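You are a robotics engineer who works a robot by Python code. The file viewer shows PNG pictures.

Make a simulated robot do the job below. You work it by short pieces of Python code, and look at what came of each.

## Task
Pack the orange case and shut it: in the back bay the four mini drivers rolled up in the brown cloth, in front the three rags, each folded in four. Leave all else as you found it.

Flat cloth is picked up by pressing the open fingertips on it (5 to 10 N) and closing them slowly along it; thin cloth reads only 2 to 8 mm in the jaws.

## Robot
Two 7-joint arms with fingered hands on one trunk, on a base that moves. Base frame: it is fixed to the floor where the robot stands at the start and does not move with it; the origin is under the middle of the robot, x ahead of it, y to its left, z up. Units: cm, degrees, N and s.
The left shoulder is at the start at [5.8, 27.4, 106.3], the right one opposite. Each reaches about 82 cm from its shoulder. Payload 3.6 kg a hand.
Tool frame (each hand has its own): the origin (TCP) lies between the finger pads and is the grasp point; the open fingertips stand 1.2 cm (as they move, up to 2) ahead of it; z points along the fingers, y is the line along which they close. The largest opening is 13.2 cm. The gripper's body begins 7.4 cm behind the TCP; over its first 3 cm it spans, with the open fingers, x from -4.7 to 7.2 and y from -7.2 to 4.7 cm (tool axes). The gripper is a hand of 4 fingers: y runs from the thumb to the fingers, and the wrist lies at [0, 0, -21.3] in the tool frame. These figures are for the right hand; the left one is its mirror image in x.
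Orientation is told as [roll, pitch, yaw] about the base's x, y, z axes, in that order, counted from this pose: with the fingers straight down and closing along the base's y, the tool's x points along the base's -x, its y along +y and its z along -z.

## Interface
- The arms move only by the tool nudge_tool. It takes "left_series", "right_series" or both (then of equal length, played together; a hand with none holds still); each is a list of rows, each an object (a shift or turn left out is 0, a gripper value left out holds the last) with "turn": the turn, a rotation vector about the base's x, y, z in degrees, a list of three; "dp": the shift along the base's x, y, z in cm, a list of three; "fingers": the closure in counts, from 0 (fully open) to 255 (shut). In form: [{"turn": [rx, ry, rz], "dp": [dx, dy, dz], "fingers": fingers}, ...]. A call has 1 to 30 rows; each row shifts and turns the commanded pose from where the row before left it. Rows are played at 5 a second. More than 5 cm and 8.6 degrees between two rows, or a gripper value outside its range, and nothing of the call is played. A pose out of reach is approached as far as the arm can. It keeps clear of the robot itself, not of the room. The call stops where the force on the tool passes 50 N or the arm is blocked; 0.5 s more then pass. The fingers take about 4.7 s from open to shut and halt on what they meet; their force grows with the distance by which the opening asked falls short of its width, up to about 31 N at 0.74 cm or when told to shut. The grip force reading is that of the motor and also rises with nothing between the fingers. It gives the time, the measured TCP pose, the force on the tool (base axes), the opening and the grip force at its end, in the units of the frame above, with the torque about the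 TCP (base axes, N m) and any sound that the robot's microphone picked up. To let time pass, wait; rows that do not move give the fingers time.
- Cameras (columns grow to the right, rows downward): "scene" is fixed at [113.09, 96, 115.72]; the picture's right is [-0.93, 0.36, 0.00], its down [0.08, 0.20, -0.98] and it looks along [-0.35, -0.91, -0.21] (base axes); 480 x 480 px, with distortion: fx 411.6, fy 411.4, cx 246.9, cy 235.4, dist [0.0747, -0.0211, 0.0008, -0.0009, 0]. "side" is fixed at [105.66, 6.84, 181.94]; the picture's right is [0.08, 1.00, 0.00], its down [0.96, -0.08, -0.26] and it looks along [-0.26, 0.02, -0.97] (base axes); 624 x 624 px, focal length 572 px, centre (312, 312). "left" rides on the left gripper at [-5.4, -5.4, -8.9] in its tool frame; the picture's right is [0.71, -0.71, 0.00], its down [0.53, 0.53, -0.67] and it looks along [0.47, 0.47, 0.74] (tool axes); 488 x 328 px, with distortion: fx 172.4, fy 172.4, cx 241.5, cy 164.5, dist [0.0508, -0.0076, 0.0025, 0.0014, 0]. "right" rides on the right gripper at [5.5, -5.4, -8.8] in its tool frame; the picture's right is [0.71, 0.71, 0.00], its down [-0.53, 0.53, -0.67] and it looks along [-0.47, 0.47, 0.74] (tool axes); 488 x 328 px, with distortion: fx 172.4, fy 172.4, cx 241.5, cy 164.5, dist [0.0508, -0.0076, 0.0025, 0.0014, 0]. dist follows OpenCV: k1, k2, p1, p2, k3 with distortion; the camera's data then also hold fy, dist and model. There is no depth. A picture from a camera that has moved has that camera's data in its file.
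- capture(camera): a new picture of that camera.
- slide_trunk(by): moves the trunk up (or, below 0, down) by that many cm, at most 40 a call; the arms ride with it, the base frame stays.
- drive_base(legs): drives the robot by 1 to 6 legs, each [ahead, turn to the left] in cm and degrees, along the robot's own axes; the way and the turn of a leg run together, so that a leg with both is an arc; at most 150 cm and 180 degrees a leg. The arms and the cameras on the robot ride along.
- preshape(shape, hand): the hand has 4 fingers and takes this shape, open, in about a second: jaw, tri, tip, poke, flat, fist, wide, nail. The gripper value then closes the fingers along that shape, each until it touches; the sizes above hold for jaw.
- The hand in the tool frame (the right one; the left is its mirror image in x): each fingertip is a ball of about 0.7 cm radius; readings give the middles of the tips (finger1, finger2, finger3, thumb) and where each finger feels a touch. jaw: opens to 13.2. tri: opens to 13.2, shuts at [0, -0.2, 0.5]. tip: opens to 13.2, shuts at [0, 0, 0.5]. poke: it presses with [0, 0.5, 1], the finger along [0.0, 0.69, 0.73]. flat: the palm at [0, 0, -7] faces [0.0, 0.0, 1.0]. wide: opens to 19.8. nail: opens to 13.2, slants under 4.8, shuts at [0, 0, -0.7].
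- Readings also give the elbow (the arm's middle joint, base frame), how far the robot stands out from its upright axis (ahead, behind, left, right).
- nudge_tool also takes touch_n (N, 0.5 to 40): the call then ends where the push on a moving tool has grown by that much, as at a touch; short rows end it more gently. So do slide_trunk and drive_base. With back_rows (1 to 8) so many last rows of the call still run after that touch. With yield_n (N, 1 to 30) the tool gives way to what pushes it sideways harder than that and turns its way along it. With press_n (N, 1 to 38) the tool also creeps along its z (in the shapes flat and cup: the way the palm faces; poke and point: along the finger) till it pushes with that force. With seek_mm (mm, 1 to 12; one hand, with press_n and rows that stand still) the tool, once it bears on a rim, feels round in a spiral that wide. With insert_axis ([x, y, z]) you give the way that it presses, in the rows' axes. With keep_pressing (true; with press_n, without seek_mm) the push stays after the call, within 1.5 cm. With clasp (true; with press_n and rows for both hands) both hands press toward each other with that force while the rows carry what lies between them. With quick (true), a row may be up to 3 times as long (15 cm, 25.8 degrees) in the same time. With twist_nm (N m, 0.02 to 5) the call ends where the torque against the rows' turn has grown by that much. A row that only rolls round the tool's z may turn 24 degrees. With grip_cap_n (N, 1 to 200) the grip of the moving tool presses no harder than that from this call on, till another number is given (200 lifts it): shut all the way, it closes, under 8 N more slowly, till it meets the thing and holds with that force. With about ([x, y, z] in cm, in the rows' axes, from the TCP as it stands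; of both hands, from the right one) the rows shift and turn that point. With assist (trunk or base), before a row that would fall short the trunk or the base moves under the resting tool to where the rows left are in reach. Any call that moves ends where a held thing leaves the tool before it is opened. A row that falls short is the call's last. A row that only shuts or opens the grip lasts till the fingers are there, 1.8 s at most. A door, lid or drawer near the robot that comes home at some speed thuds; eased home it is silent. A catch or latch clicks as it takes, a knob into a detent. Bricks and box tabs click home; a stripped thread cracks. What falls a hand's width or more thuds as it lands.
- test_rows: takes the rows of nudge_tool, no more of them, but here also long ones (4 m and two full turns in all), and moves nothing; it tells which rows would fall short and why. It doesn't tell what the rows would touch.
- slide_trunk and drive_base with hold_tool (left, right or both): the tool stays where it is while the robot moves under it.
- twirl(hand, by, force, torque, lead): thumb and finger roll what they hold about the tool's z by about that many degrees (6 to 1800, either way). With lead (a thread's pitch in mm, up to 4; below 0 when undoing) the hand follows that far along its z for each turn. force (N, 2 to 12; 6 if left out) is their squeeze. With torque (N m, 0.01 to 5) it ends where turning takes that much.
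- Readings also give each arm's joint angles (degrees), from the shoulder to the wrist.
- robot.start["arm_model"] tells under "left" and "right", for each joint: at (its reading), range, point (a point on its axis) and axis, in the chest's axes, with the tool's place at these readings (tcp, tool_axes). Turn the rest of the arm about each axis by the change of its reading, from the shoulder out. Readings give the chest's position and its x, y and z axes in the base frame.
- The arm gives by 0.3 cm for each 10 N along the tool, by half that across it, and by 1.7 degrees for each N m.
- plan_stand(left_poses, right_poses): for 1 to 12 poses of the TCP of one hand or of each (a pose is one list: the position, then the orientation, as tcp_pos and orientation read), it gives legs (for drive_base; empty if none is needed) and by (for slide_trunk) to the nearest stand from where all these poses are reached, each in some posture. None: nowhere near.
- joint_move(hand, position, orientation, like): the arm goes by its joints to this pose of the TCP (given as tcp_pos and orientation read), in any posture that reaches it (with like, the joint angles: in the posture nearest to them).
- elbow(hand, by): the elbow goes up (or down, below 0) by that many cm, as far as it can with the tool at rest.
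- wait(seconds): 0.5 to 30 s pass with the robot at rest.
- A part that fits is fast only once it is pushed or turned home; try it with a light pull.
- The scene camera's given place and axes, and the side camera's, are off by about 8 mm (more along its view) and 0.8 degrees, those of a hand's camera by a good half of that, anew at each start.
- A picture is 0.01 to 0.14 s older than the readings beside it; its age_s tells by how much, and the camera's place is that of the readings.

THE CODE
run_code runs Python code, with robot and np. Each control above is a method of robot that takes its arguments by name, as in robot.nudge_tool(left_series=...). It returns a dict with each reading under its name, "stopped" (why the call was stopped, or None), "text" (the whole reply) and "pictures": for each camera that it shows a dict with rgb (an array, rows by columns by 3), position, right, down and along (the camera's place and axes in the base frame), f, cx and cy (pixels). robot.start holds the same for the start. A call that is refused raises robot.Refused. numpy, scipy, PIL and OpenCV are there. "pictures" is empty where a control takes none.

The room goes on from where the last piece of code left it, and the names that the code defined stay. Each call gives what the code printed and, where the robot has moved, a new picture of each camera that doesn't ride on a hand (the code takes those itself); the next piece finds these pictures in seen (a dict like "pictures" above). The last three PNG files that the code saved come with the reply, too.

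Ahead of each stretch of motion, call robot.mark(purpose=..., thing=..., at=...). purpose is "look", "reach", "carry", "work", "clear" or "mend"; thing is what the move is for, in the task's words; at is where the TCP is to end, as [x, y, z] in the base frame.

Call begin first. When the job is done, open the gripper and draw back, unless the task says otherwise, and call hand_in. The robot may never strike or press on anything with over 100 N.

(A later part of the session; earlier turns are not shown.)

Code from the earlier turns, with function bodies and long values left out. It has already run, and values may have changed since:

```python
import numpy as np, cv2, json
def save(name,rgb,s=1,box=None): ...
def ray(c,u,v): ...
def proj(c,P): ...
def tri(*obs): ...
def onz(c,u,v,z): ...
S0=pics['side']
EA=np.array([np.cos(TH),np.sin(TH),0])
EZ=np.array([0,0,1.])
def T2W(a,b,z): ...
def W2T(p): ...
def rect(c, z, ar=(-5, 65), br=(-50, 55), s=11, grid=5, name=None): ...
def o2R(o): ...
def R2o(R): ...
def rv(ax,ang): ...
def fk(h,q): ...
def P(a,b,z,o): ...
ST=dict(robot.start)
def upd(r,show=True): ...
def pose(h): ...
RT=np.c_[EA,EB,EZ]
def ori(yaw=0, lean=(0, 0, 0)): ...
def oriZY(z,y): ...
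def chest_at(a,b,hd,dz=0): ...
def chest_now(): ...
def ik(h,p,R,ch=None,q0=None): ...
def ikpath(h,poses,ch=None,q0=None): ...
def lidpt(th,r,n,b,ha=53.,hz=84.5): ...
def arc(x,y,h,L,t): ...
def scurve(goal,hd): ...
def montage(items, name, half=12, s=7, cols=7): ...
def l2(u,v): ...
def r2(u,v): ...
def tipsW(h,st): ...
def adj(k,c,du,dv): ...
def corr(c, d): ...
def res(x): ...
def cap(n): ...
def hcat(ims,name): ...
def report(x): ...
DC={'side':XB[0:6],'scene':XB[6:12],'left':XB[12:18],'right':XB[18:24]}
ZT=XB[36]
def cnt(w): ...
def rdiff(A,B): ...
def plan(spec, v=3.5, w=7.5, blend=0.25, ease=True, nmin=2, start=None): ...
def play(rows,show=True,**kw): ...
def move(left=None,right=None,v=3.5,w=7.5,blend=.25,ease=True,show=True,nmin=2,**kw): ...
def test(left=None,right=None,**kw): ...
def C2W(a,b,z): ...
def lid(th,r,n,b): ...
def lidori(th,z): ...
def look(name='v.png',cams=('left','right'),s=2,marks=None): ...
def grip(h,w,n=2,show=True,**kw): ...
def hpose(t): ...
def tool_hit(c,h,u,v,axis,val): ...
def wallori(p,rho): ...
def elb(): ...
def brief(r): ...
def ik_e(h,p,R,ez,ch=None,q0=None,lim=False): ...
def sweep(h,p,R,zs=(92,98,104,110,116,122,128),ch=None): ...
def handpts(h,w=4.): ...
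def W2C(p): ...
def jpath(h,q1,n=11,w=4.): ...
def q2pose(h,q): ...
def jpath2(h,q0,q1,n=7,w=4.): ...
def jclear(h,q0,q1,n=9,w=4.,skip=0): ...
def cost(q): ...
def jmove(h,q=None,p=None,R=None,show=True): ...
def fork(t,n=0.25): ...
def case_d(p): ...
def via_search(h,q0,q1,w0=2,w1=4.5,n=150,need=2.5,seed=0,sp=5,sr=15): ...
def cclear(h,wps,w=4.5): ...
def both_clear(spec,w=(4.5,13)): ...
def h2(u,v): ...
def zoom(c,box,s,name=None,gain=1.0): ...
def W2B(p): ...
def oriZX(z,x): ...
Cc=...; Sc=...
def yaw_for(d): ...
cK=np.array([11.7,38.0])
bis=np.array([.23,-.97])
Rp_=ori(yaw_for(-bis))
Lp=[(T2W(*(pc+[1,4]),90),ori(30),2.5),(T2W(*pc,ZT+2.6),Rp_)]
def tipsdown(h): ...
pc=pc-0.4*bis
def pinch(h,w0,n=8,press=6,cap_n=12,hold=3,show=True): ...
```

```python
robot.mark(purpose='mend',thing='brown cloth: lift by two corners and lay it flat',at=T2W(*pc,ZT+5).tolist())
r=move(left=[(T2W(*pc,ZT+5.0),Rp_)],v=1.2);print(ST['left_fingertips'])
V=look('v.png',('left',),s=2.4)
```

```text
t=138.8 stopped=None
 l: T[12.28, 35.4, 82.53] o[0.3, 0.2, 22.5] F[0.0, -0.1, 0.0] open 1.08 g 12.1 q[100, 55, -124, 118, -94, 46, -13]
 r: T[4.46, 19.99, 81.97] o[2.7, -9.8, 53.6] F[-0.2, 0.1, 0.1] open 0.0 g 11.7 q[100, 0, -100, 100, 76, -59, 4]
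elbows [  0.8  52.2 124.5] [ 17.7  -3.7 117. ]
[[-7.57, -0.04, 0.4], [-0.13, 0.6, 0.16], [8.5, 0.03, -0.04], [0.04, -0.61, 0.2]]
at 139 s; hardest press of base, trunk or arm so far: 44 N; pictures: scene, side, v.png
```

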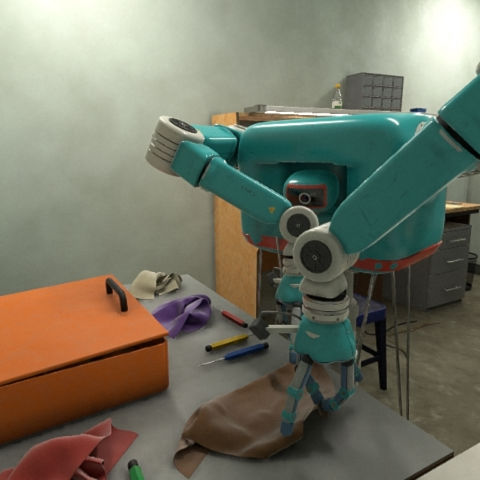

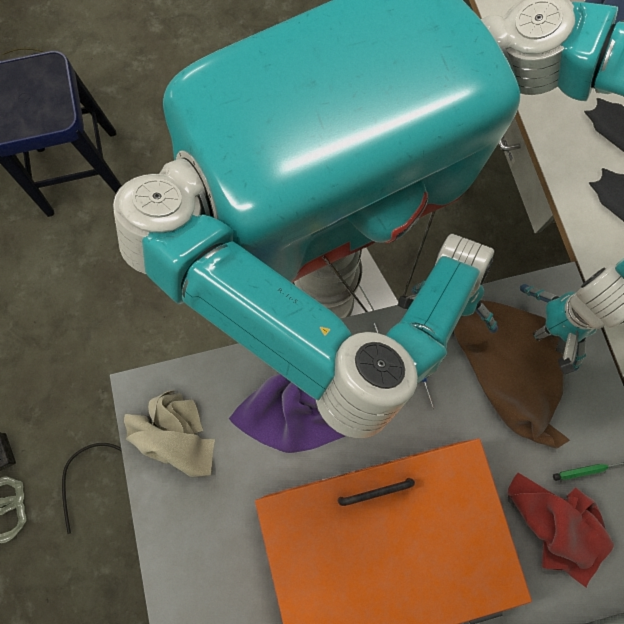

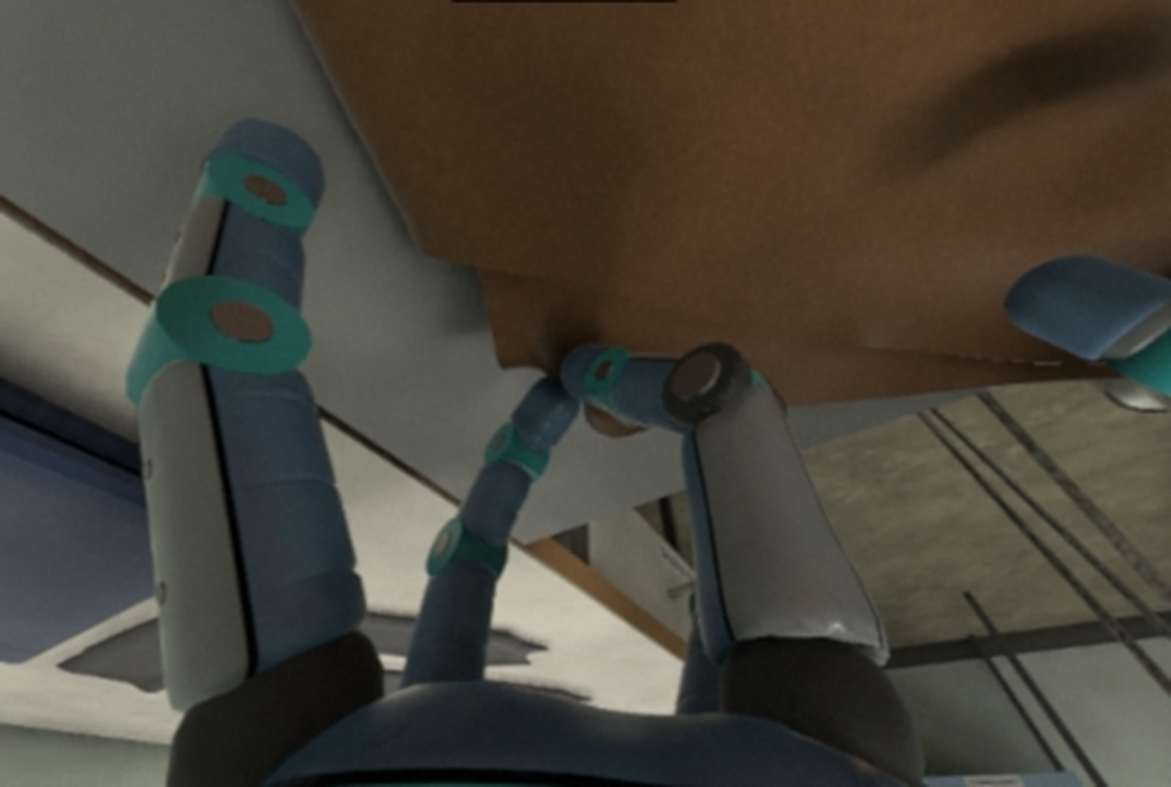

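```python
def yawR(h): 
    R=RT.T@pose(h)[1];return np.degrees(np.arctan2(-R[0,1],R[1,1]))
print(yawR('left'),yawR('right'))
Rp=[(T2W(12,20.5,94),ori(0,(5,-8,0))),(T2W(22,20.5,106),ori(-50,(10,-15,0))),(T2W(32,20.7,112),ori(-95,(12,-25,0)))]
Lp=[(T2W(16,38,94),ori(25)),(T2W(24,41,106),ori(38,(0,-6,0))),(T2W(32,41.8,112),ori(45,(0,-15,0)))]
both_clear({'left':Lp,'right':Rp},(0,0));r=test(left=Lp,right=Rp)
if 'every row' in r['text']:
    move(left=Lp,right=Rp,v=2.8)
    Cc,Sc=cap('scene'),cap('side');V=look(s=1.6)
    zoom(Cc,(80,110,330,480),3.0,'z.png',gain=1.6)
```

```text
13.398952795005625 44.959896253042686
min hands, caseL, caseR, tableL, tableR [ 4.8 16.3 10.1  3.9  2.7]
21 rows: every row is in reach
left fingertips at the last pose, as now bent (base frame): [[108.4, 67.0, 113.0], [103.6, 61.2, 111.7], [99.2, 54.0, 110.5], [104.5, 60.5, 111.9]]
right fingertips at the last pose, as now bent (base frame): [[106.6, 47.4, 113.4], [108.4, 40.2, 111.3], [108.4, 32.8, 109.8], [107.2, 40.2, 111.2]]
t=143.7 stopped=None
 l: T[32.01, 41.83, 111.99] o[-10.7, -10.7, 54.9] F[0.1, -0.2, 0.0] open 1.08 g 12.1 q[120, 57, -110, 76, -60, 70, -24]
 r: T[32.03, 20.68, 111.98] o[24.1, 13.7, -82.7] F[-0.1, 0.0, -0.2] open 0.0 g 12.4 q[117, 24, -85, 75, 93, -75, 96]
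elbows [ -1.7  49.2 133.9] [ 19.1 -12.4 131.1]
at 146 s; hardest press of base, trunk or arm so far: 44 N; pictures: scene, side, v.png, z.png
```

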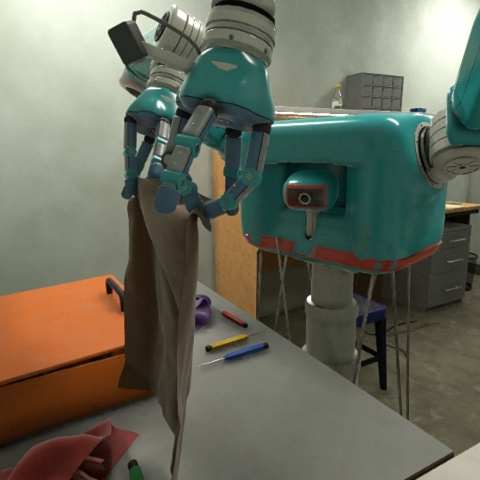

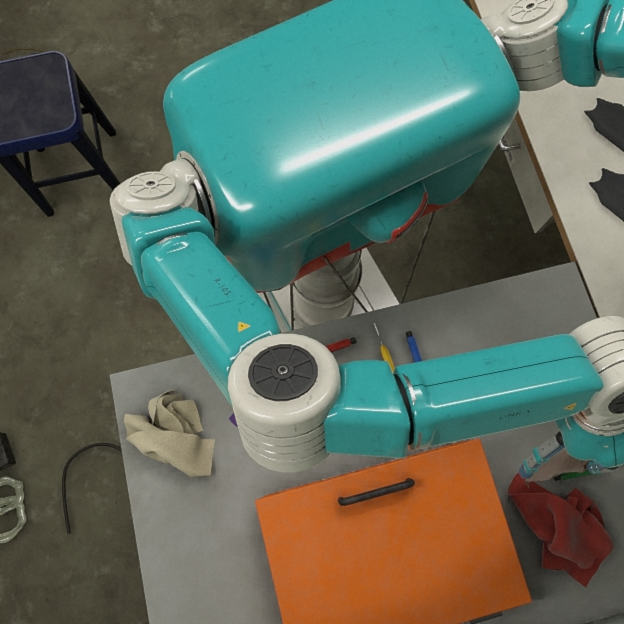

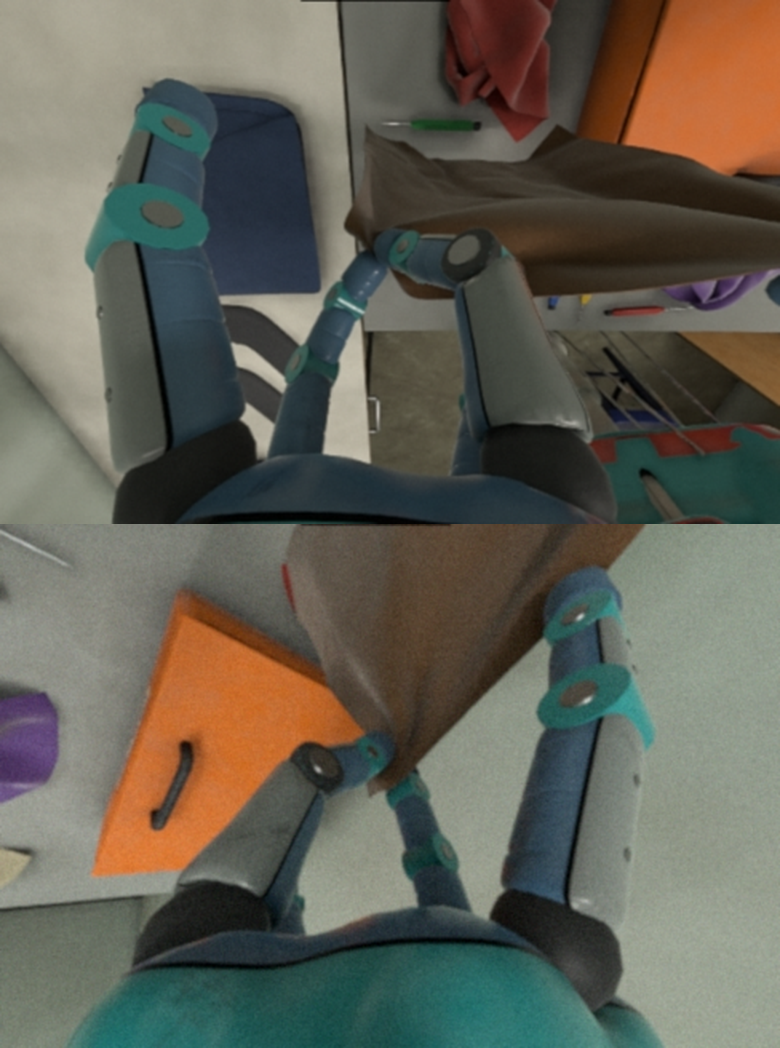

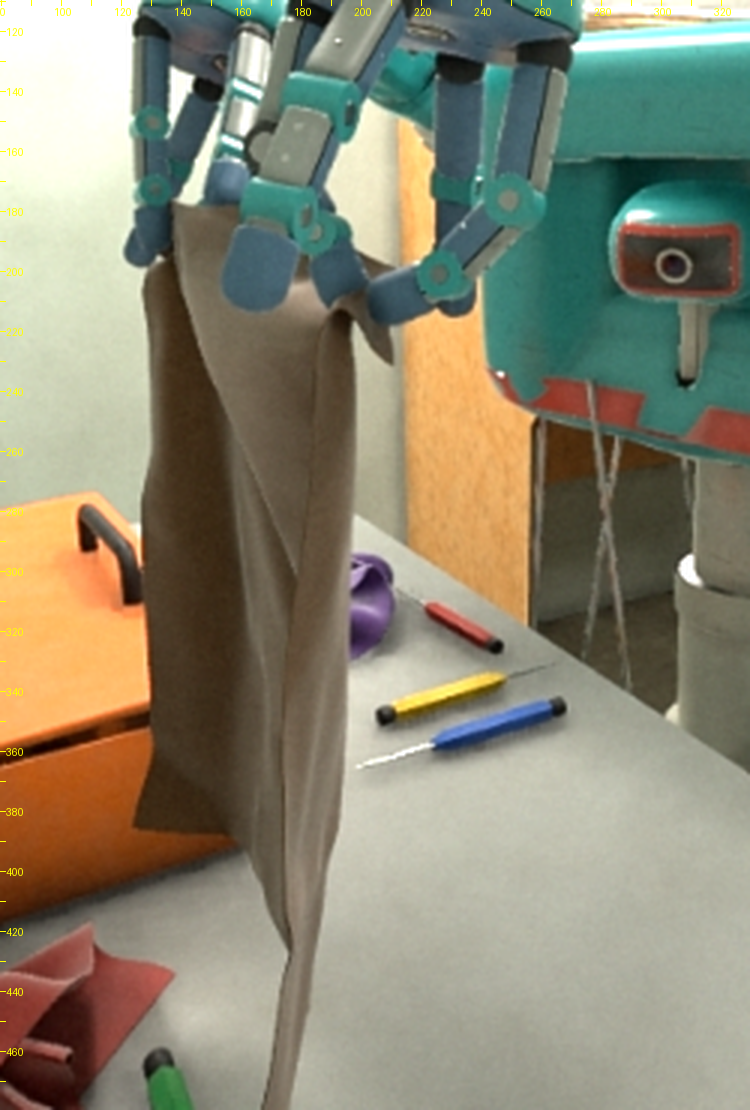

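```python
Rp=[(T2W(30,20.7,107.5),ori(-95,(11,-22,0))),(T2W(8,20.7,84),ori(-100,(2,-4,0))),(T2W(4.8,20.7,ZT+3.0),ori(-100))]
Lp=[(T2W(30,41.8,107.5),ori(45,(0,-13,0))),(T2W(8,41.8,83.5),ori(45,(0,-2,0))),(T2W(5.3,41.8,ZT+2.3),ori(45))]
both_clear({'left':Lp,'right':Rp},(0,0));r=test(left=Lp,right=Rp)
if 'every row' in r['text']:
    robot.mark(purpose='mend',thing='brown cloth: lay it flat',at=Lp[-1][0].tolist())
    move(left=Lp,right=Rp,v=2.2)
    Cc,Sc=cap('scene'),cap('side');V=look(s=1.6)
    hcat([rect(Sc,ZT+.2,ar=(-3,40),br=(10,48),s=16,grid=2),rect(Cc,ZT+.2,ar=(-3,40),br=(10,48),s=16,grid=2)],'t.png')
```

```text
min hands, caseL, caseR, tableL, tableR [ 7.7 24.3 10.9  1.1  1.8]
14 rows: every row is in reach
left fingertips at the last pose, as now bent (base frame): [[82.1, 62.8, 79.8], [77.2, 56.9, 80.0], [72.6, 49.8, 80.2], [78.2, 56.2, 80.0]]
right fingertips at the last pose, as now bent (base frame): [[80.6, 43.3, 80.5], [81.2, 35.7, 79.9], [80.3, 28.1, 80.5], [80.2, 35.7, 80.2]]
t=150.6 stopped=None
 l: T[5.23, 41.74, 80.26] o[-0.1, 0.0, 54.1] F[0.2, -0.2, 0.2] open 1.08 g 11.8 q[90, 72, -122, 128, -109, 48, 16]
 r: T[4.75, 20.61, 80.88] o[0.4, 0.2, -91.0] F[-0.1, -0.1, 0.0] open 0.0 g 11.7 q[90, -3, -93, 88, 83, -71, 134]
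elbows [ -7.2  58.6 121.8] [ 17.2  -3.6 112.1]
at 151 s; hardest press of base, trunk or arm so far: 44 N; pictures: scene, side, v.png, t.png
```

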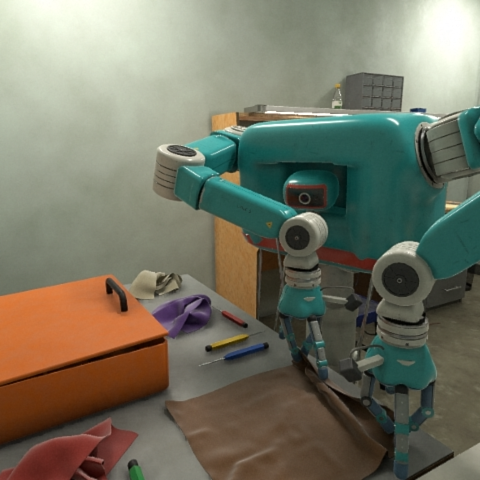

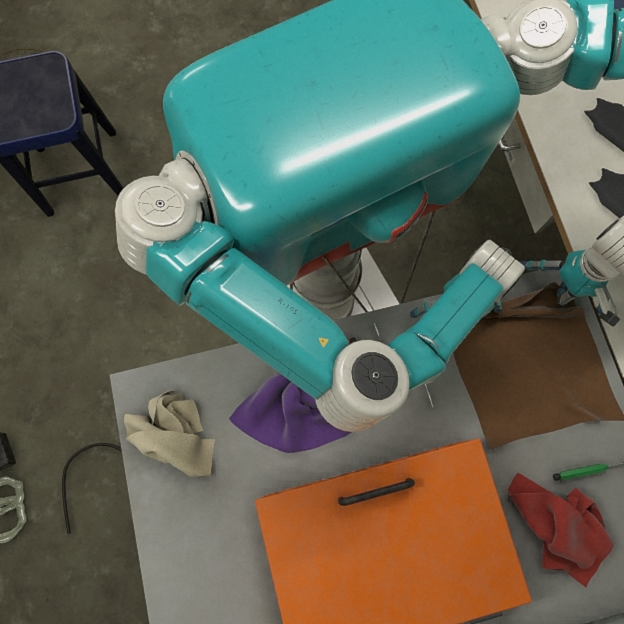

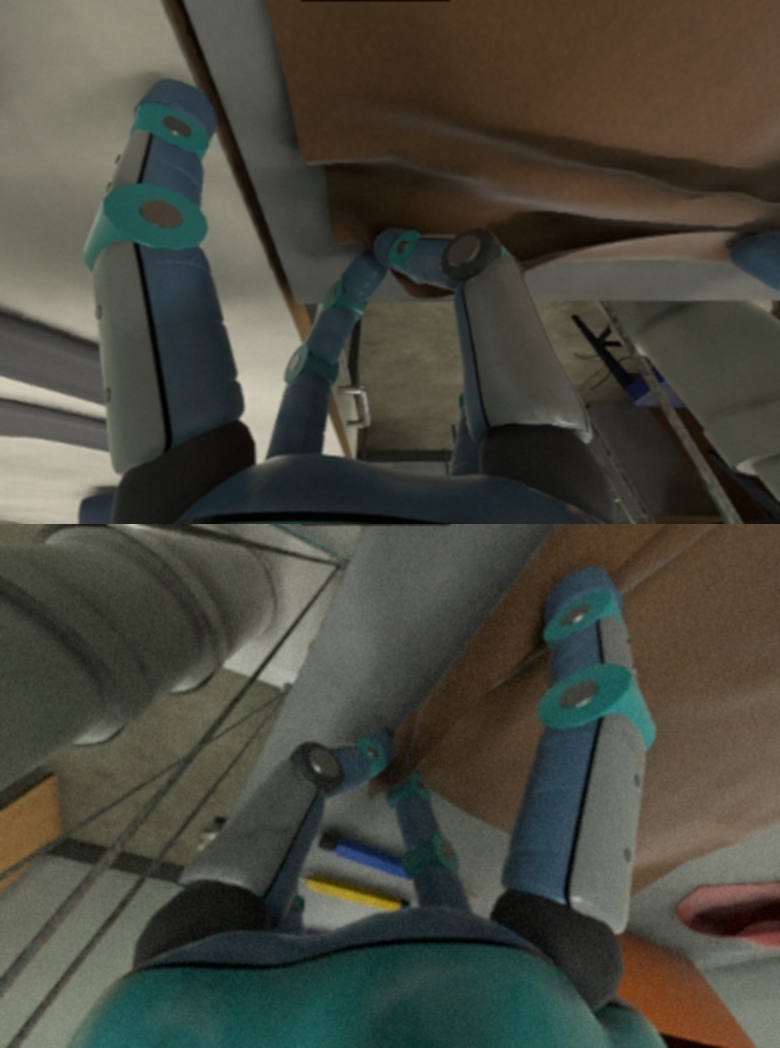

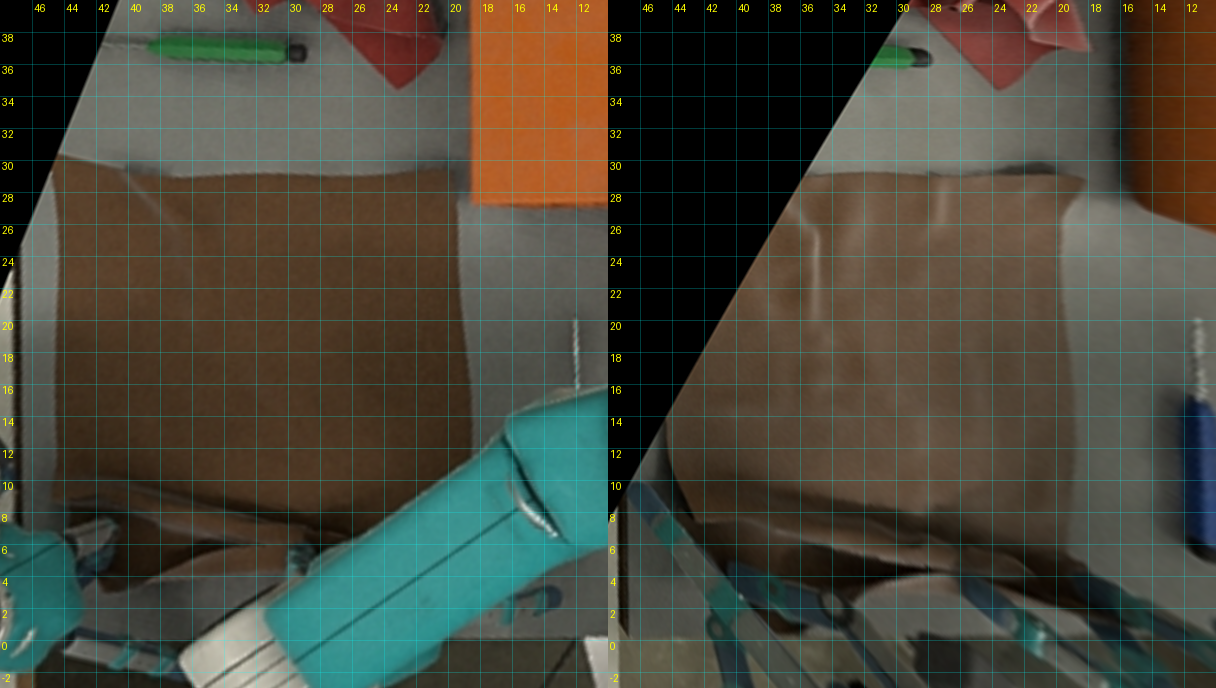

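```python
Rp=[(T2W(1.2,20.7,ZT+2.6),ori(-100))];Lp=[(T2W(2.0,42,ZT+2.0),ori(45))]
r=test(left=Lp,right=Rp)
move(left=Lp,right=Rp,v=1.0)
robot.mark(purpose='clear',thing='brown cloth',at=T2W(3,42,ZT+9).tolist())
r=grip(['left','right'],2.6,2)
V=look(s=1.6)
```

```text
3 rows: every row is in reach
left fingertips at the last pose, as now bent (base frame): [[78.8, 62.5, 79.4], [73.9, 56.6, 79.6], [69.4, 49.4, 79.8], [74.9, 55.9, 79.6]]
right fingertips at the last pose, as now bent (base frame): [[77.0, 42.7, 80.0], [77.6, 35.1, 79.4], [76.8, 27.6, 80.1], [76.6, 35.2, 79.8]]
t=152.6 stopped=None
 l: T[1.99, 41.99, 79.91] o[-0.1, 0.0, 54.0] F[0.2, -0.1, 0.0] open 1.08 g 12.2 q[88, 76, -124, 133, -115, 48, 20]
 r: T[1.17, 20.69, 80.47] o[-0.3, -0.3, -90.9] F[0.0, 0.1, 0.1] open 0.0 g 12.2 q[79, -6, -86, 89, 72, -83, 136]
elbows [ -9.4  59.5 121.4] [ 15.7  -3.9 106.2]
t=154.1 stopped=None
 l: T[2.02, 42.0, 79.91] o[-0.1, 0.0, 54.0] F[0.2, 0.0, 0.0] open 2.55 g 0.0 q[88, 76, -124, 133, -115, 48, 20]
 r: T[1.21, 20.67, 80.47] o[-0.3, -0.3, -90.9] F[-0.1, 0.0, 0.2] open 2.55 g 0.0 q[79, -6, -86, 89, 72, -83, 136]
  left_mean force: [0.2, 0.02, -0.03]
  right_mean force: [-0.01, 0.03, 0.13]
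elbows [ -9.4  59.5 121.4] [ 15.7  -4.  106.2]
at 154 s; hardest press of base, trunk or arm so far: 44 N; pictures: scene, side, v.png
```

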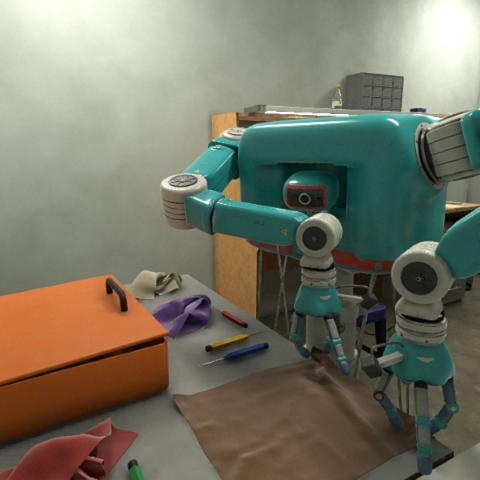

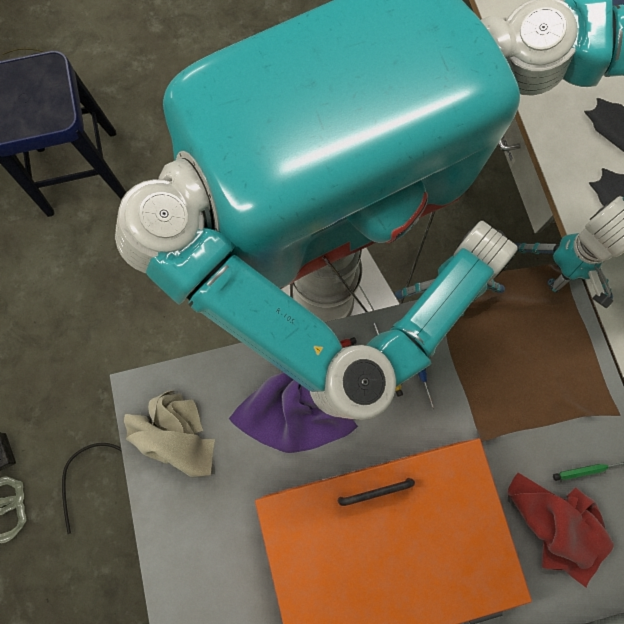

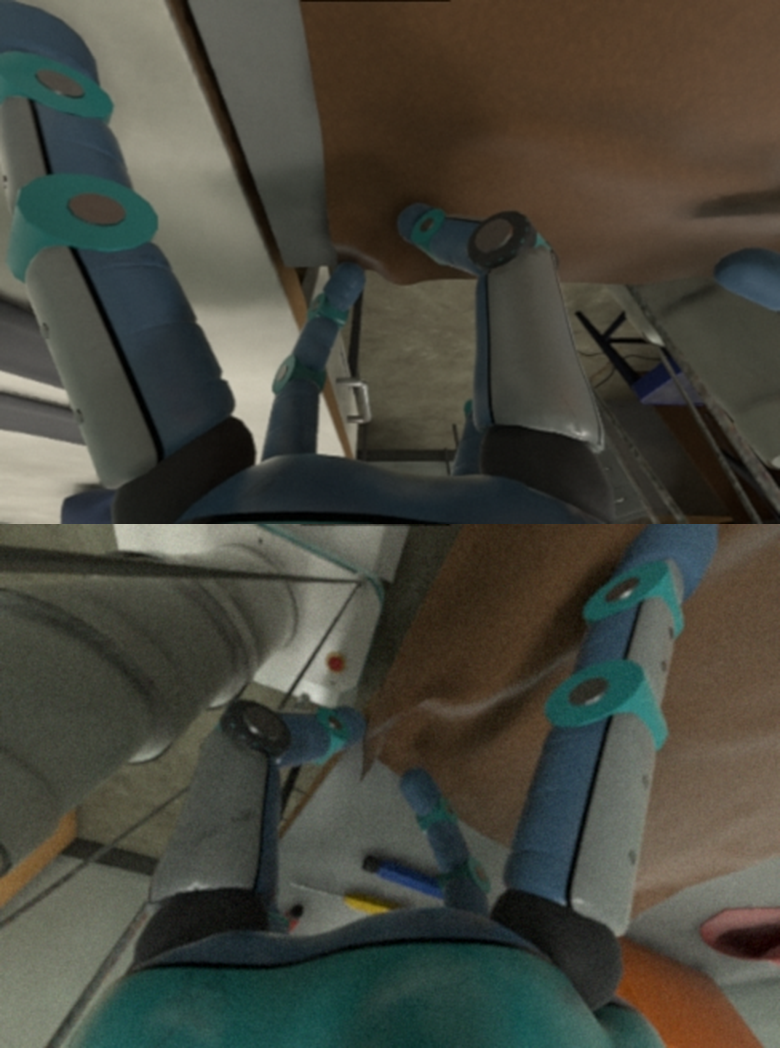

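```python
pl,Rl=pose('left');pr,Rr=pose('right')
r=move(left=[(pl+4*EZ+1*EA,Rl,3.4)],right=[(pr+4*EZ+1*EA,Rr,3.4)],v=1.5)
V=look(s=1.6)
```

```text
t=155.6 stopped=None
 l: T[3.0, 41.96, 83.85] o[-0.1, 0.0, 54.0] F[0.1, -0.1, 0.1] open 3.31 g 0.0 q[94, 80, -123, 134, -107, 51, 15]
 r: T[2.15, 20.71, 84.48] o[-0.3, -0.3, -91.0] F[-0.2, 0.0, 0.0] open 3.31 g 0.1 q[82, -4, -81, 92, 75, -87, 136]
elbows [-10.5  59.4 124.1] [ 16.6  -4.2 108.3]
at 156 s; hardest press of base, trunk or arm so far: 44 N; pictures: scene, side, v.png
```

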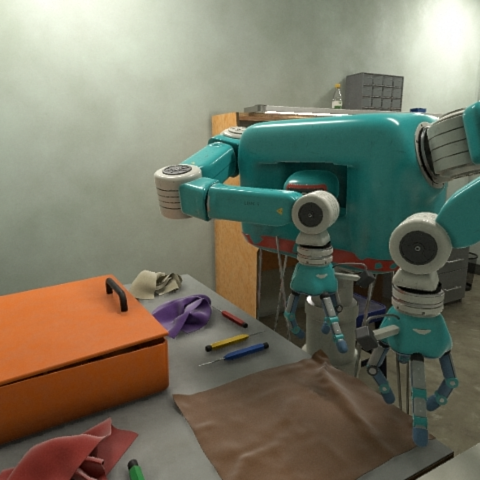

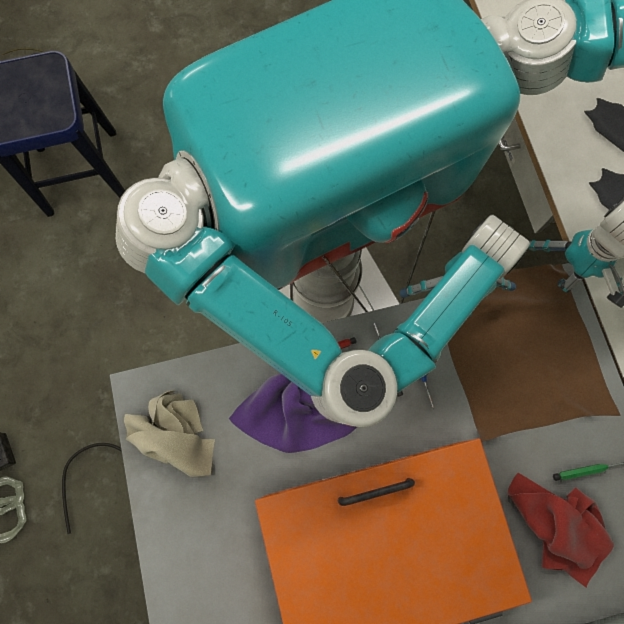

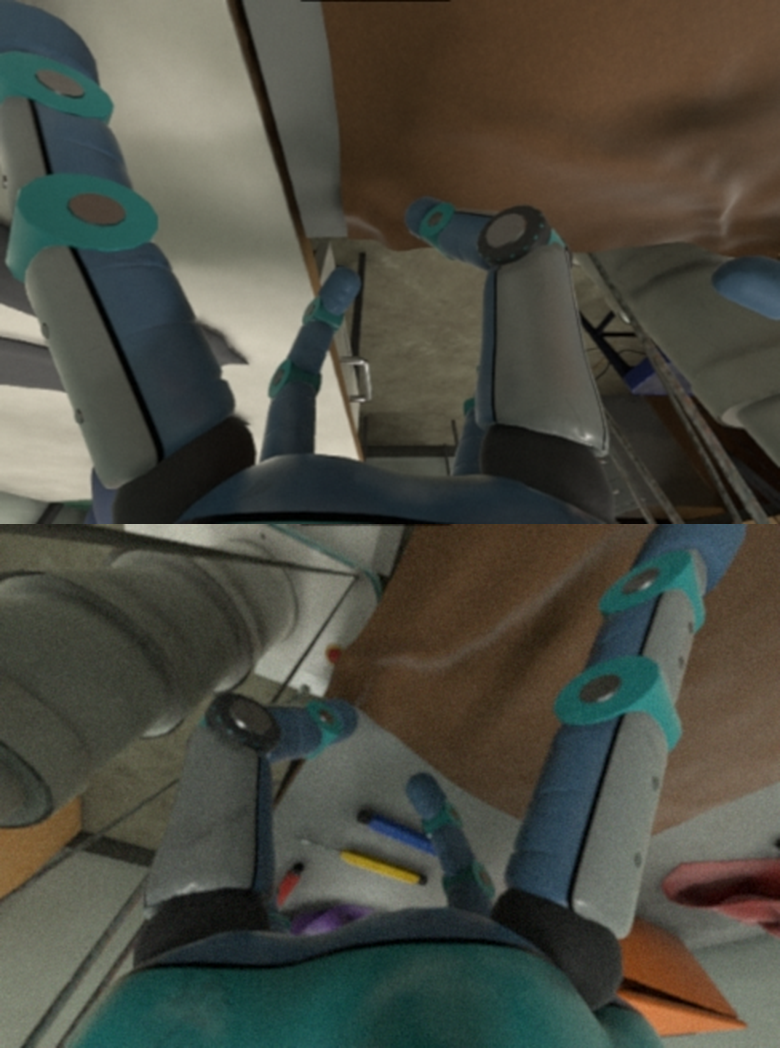

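```python
S0c=corr(S0,DC['side']);Sc=cap('side')
a=rect(S0c,ZT+.75,ar=(0,23),br=(-16,15),s=26,grid=1);b=rect(Sc,ZT+.75,ar=(32,42),br=(26,46),s=26,grid=1)
hcat([a,b],'t.png')
for a_ in(12,15,18):
    print(a_,end=' ');r=test(right=[(T2W(10,24,88),ori(-90)),(T2W(a_,31,ZT+1.6),ori(-90,(0,-10,0)))])
r=test(left=[(T2W(25,38,90),ori(90)),(T2W(37,36,ZT+1.5),ori(93,(0,-12,0)))])
```

```text
12 8 rows: right hand would fall short: row 5, 6, 7, 8 (row 5: the arm would meet the robot's body; short by 3.2 cm and 3.0 degrees; no clear posture reaches the last pose from here; it does with the tool turned by [17.0, 24.0, 4.0] degrees about the base axes; with assist the robot looks for a place from which the rows are in reach)
right fingertips at the last pose, as now bent (base frame): [[84.3, 56.2, 80.1], [88.4, 47.4, 79.3], [87.3, 37.5, 80.3], [83.7, 46.6, 78.4]]
15 9 rows: right hand would fall short: row 5, 6, 7, 8, 9 (row 5: the arm would meet the robot's body; short by 1.6 cm and 1.0 degrees; no clear posture reaches the last pose from here; it does with the tool turned by [17.0, 24.0, 4.0] degrees about the base axes; with assist the robot looks for a place from which the rows are in reach)
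right fingertips at the last pose, as now bent (base frame): [[87.3, 56.7, 80.1], [91.3, 47.9, 79.3], [90.3, 38.0, 80.3], [86.7, 47.1, 78.4]]
18 9 rows: right hand would fall short: row 5, 6, 7, 8, 9 (row 5: the arm would meet the robot's body; short by 2.1 cm and 2.0 degrees; no clear posture reaches the last pose from here; it does with the tool turned by [29.0, 5.0, 5.0] degrees about the base axes; with assist the robot looks for a place from which the rows are in reach)
right fingertips at the last pose, as now bent (base frame): [[90.3, 57.1, 80.1], [94.3, 48.3, 79.3], [93.2, 38.4, 80.4], [89.6, 47.6, 78.4]]
14 rows: every row is in reach
left fingertips at the last pose, as now bent (base frame): [[107.6, 65.3, 80.2], [107.7, 55.5, 78.4], [111.6, 46.9, 80.1], [112.2, 56.4, 79.4]]
at 156 s; hardest press of base, trunk or arm so far: 44 N; pictures: scene, side, t.png
```

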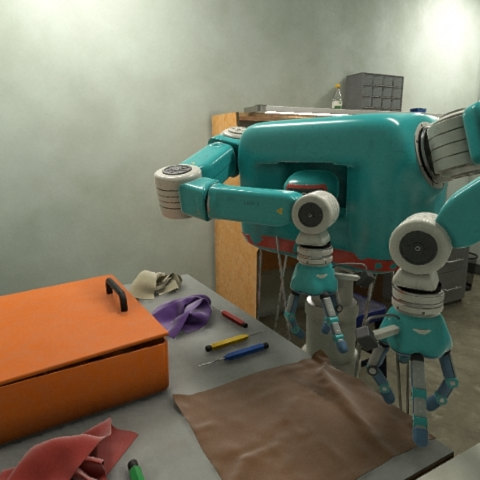

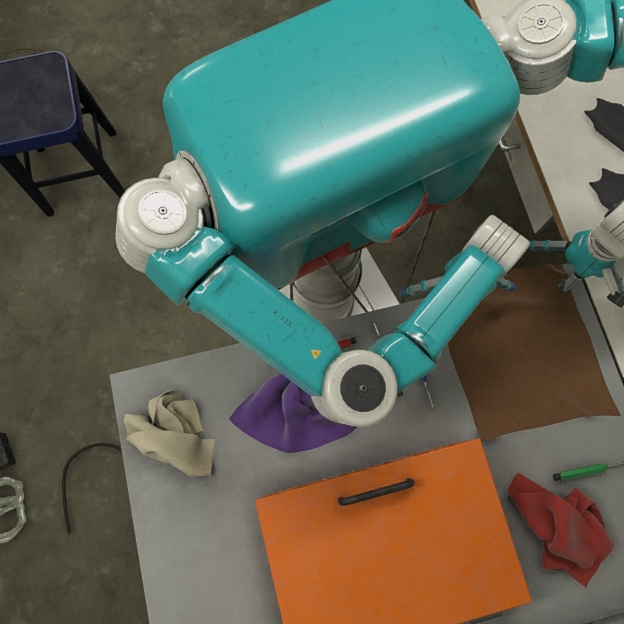

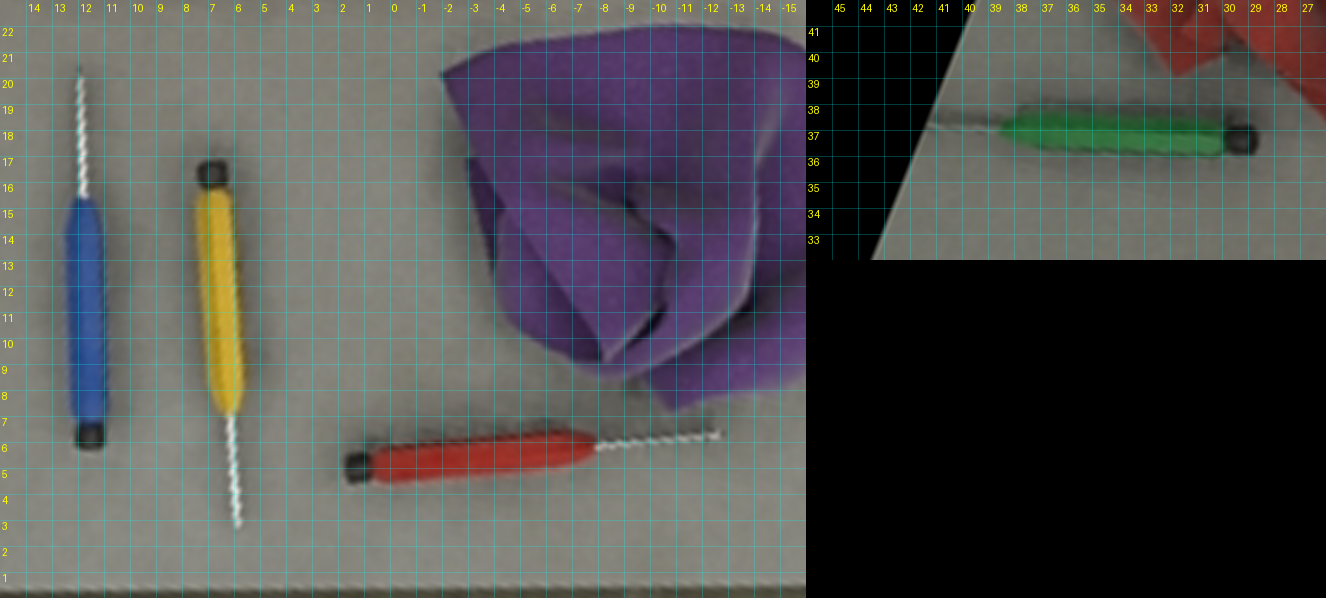

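```python
DR={'green':(np.array([36.6,28.8]),np.array([.045,.999])),'red':(np.array([4.95,1.8]),np.array([.095,-.995])),'blue':(np.array([5.7,11.55]),np.array([1,.03])),'yellow':(np.array([16.85,6.87]),np.array([-.997,-.072]))}
def gpt(n,s=7.0): return DR[n][0]+s*DR[n][1]
gG,gR=gpt('green'),gpt('red')
RG=ori(90-2.6,(0,-10,0));RR=ori(-90+5.5,(0,10,0))
Lp=[(T2W(18,40,89),ori(70,(0,-4,0)),3.0),(T2W(*(gG-[1.5,0]),ZT+7),RG),(T2W(*gG,ZT+3.6),RG)]
Rp=[(T2W(7,8,88),ori(-92,(0,5,0)),2.8),(T2W(*(gR+[1,0]),ZT+8),RR),(T2W(*gR,ZT+3.8),RR)]
both_clear({'left':Lp,'right':Rp},(3,3));r=test(left=Lp,right=Rp)
r2_=test(left=Lp+[(T2W(*gG,ZT+1.4),RG)],right=Rp+[(T2W(*gR,ZT+1.4),RR)])
```

```text
min hands, caseL, caseR, tableL, tableR [ 7.   9.9 15.3  2.   2.2]
14 rows: every row is in reach
left fingertips at the last pose, as now bent (base frame): [[108.5, 65.2, 82.5], [107.6, 55.5, 80.6], [110.8, 46.5, 82.0], [112.2, 56.0, 81.4]]
right fingertips at the last pose, as now bent (base frame): [[83.2, 19.3, 82.5], [87.6, 10.9, 80.7], [88.0, 1.0, 82.4], [83.0, 9.6, 81.4]]
14 rows: every row is in reach
left fingertips at the last pose, as now bent (base frame): [[108.5, 65.2, 80.3], [107.6, 55.5, 78.4], [110.8, 46.5, 79.8], [112.2, 56.0, 79.2]]
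right fingertips at the last pose, as now bent (base frame): [[83.2, 19.3, 80.1], [87.6, 10.9, 78.3], [88.0, 1.0, 80.0], [83.0, 9.7, 79.0]]
at 156 s; hardest press of base, trunk or arm so far: 44 N; pictures: scene, side
```

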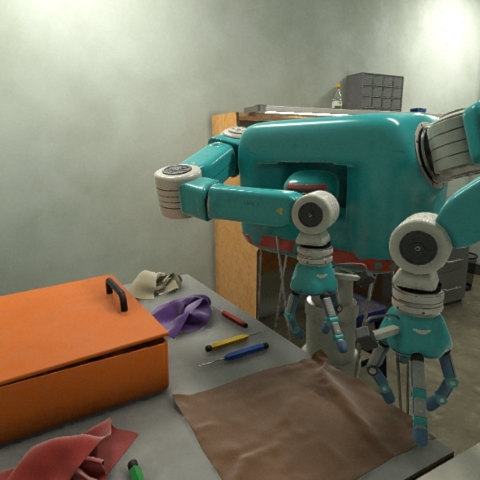

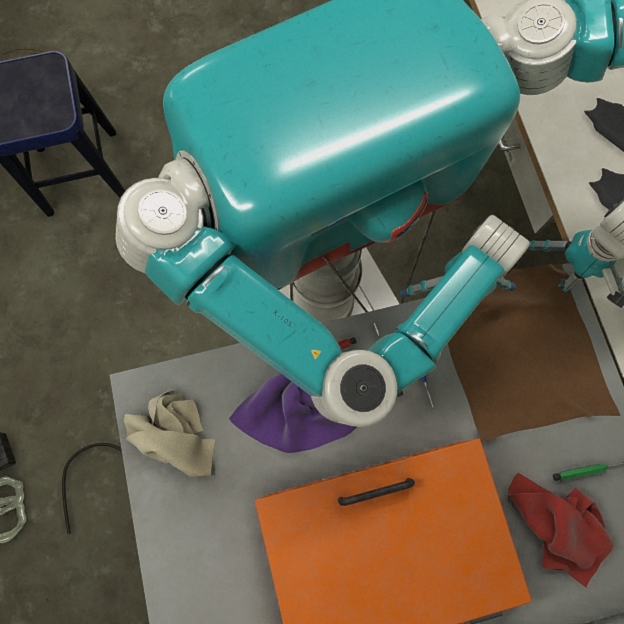

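```python
robot.mark(purpose='reach',thing='green and red mini drivers',at=T2W(*gG,ZT+1.4).tolist())
move(left=Lp,right=Rp)
def drv_marks(n): return [T2W(*gpt(n,s),ZT+.75) for s in(.55,3.5,7,9.7,14.5)]
V=look(s=2,marks=drv_marks('green')+drv_marks('red'))
```

```text
t=158.9 stopped=None
 l: T[36.87, 35.76, 81.45] o[-9.5, -0.3, 96.7] F[0.2, -0.4, 0.2] open 2.94 g 0.1 q[86, 30, -105, 55, -75, 55, 22]
 r: T[5.63, -5.22, 81.59] o[-9.8, 0.9, -75.2] F[-0.3, -0.1, 0.4] open 2.92 g 0.0 q[63, 44, -85, 136, 70, -81, 114]
elbows [  8.   43.1 114.7] [ 21.6 -31.1 106.3]
at 159 s; hardest press of base, trunk or arm so far: 44 N; pictures: scene, side, v.png
```

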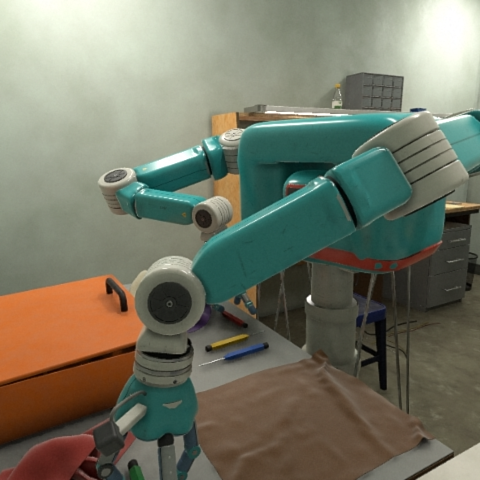

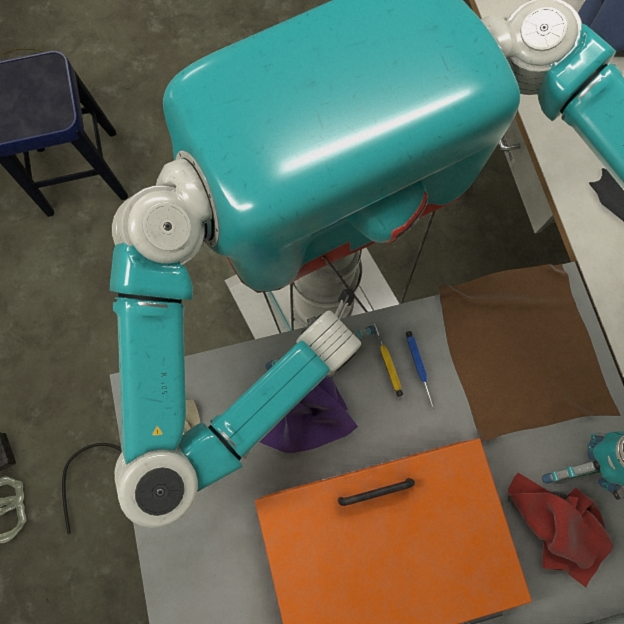

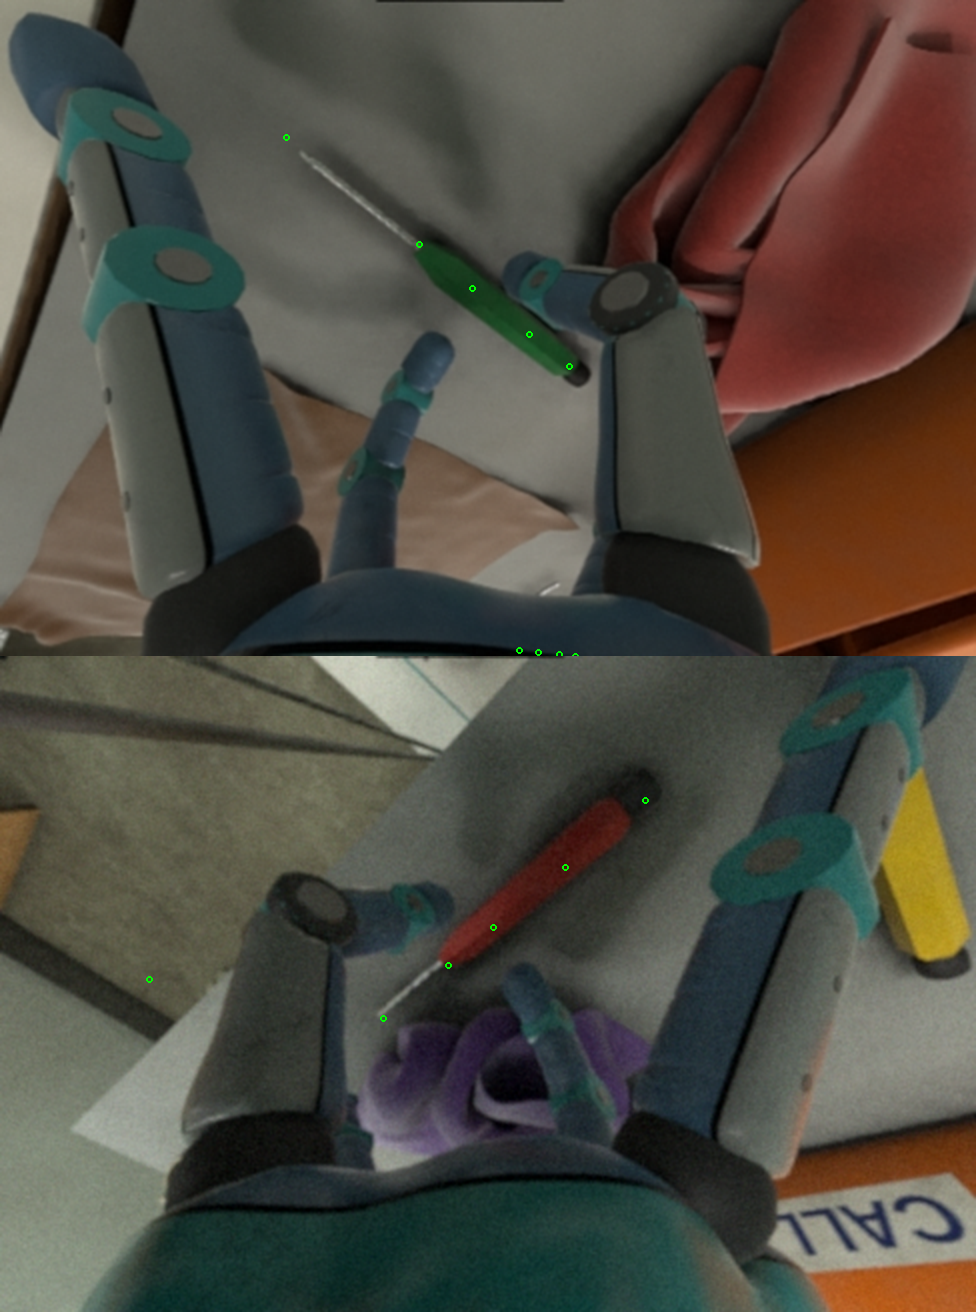

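```python
gR=gR+[-.3,0];gG=gG+[-.05,-.3]
RG=ori(90-2.6,(0,-5,0));RR=ori(-90+5.5,(0,8,0))
sh=lambda R:-0.5*R[:,2]*[1,1,0]
move(left=[(T2W(*gG,ZT+2.0)+sh(RG),RG,2.4)],right=[(T2W(*gR,ZT+2.0)+sh(RR),RR,2.4)],v=1,w=3,show=False)
def touch(h,dz=1.5,n=2.0,step=.25,show=True):
    return upd(robot.nudge_tool(**{h+'_series':[{'dp':[0,0,-step]}]*int(np.ceil(dz/step))},touch_n=n),show)
touch('left');touch('right')
for h in('left','right'):print(h,'lowest tip bottom',tipsW(h,ST)[:,2].min()-.7)
r=grip(['left','right'],0.8,3,grip_cap_n=8);print(ST['left_fingertips'],ST['right_fingertips'])
```

```text
t=161.4 stopped=stopped in row 3 (left hand): the force on the tool changed by as much as was asked; the commanded pose now lies on the row's line, as far along as the tool got
 l: T[36.85, 35.58, 79.87] o[-5.3, -0.5, 96.6] F[0.3, -0.2, 0.2] open 2.32 g 0.1 q[84, 25, -103, 44, -72, 60, 16]
 r: T[5.36, -5.16, 79.92] o[-8.0, 0.8, -75.6] F[-0.1, 0.0, 0.2] open 2.53 g 0.0 q[62, 42, -88, 136, 65, -81, 116]
  stopped in row 3 (left hand): the force on the tool changed by as much as was asked; the commanded pose now lies on the row's line, as far along as the tool got
elbows [  8.7  40.9 112.5] [ 21.2 -30.7 105.1]
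t=162.8 stopped=stopped in row 5 (right hand): the force on the tool changed by as much as was asked; the commanded pose now lies on the row's line, as far along as the tool got
 l: T[36.87, 35.58, 79.86] o[-5.3, -0.5, 96.6] F[0.2, -0.2, 0.2] open 2.32 g 0.1 q[84, 25, -103, 44, -72, 60, 16]
 r: T[5.38, -5.15, 79.21] o[-7.9, 0.8, -75.6] F[0.1, -0.3, 1.1] open 2.51 g 0.1 q[61, 42, -88, 135, 64, -81, 115]
  right_touch: [None, [-0.39, 1.68, 1.28], None, None]
  stopped in row 5 (right hand): the force on the tool changed by as much as was asked; the commanded pose now lies on the row's line, as far along as the tool got
elbows [  8.7  40.9 112.5] [ 21.1 -30.8 104.6]
left lowest tip bottom 78.48414995844814
right lowest tip bottom 77.6752790595207
t=164.6 stopped=None
 l: T[36.87, 35.58, 79.85] o[-5.3, -0.5, 96.6] F[0.3, -0.2, 0.2] open 1.31 g 8.2 q[84, 25, -103, 44, -72, 60, 16]
 r: T[5.37, -5.14, 79.19] o[-8.0, 0.8, -75.6] F[-0.2, -0.2, 0.3] open 1.33 g 8.1 q[61, 42, -88, 135, 64, -81, 115]
  left_mean force: [0.24, -0.22, 0.23]
  left_touch: [None, [-0.03, 0.68, 0.44], None, [-0.03, -0.73, 0.5]]
  right_mean force: [-0.08, -0.22, 0.44]
  right_touch: [None, [0.0, 0.76, 0.6], None, [0.0, -0.73, 0.39]]
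elbows [  8.7  40.9 112.5] [ 21.1 -30.8 104.6]
[[-8.37, -0.03, -0.02], [0.04, 1.08, 0.37], [8.59, 0.06, -0.08], [-0.01, -1.23, 0.47]] [[8.16, -0.04, 0.08], [0.0, 1.2, 0.41], [-8.06, 0.05, 0.04], [0.0, -1.09, 0.45]]
at 165 s; hardest press of base, trunk or arm so far: 44 N; pictures: scene, side
```

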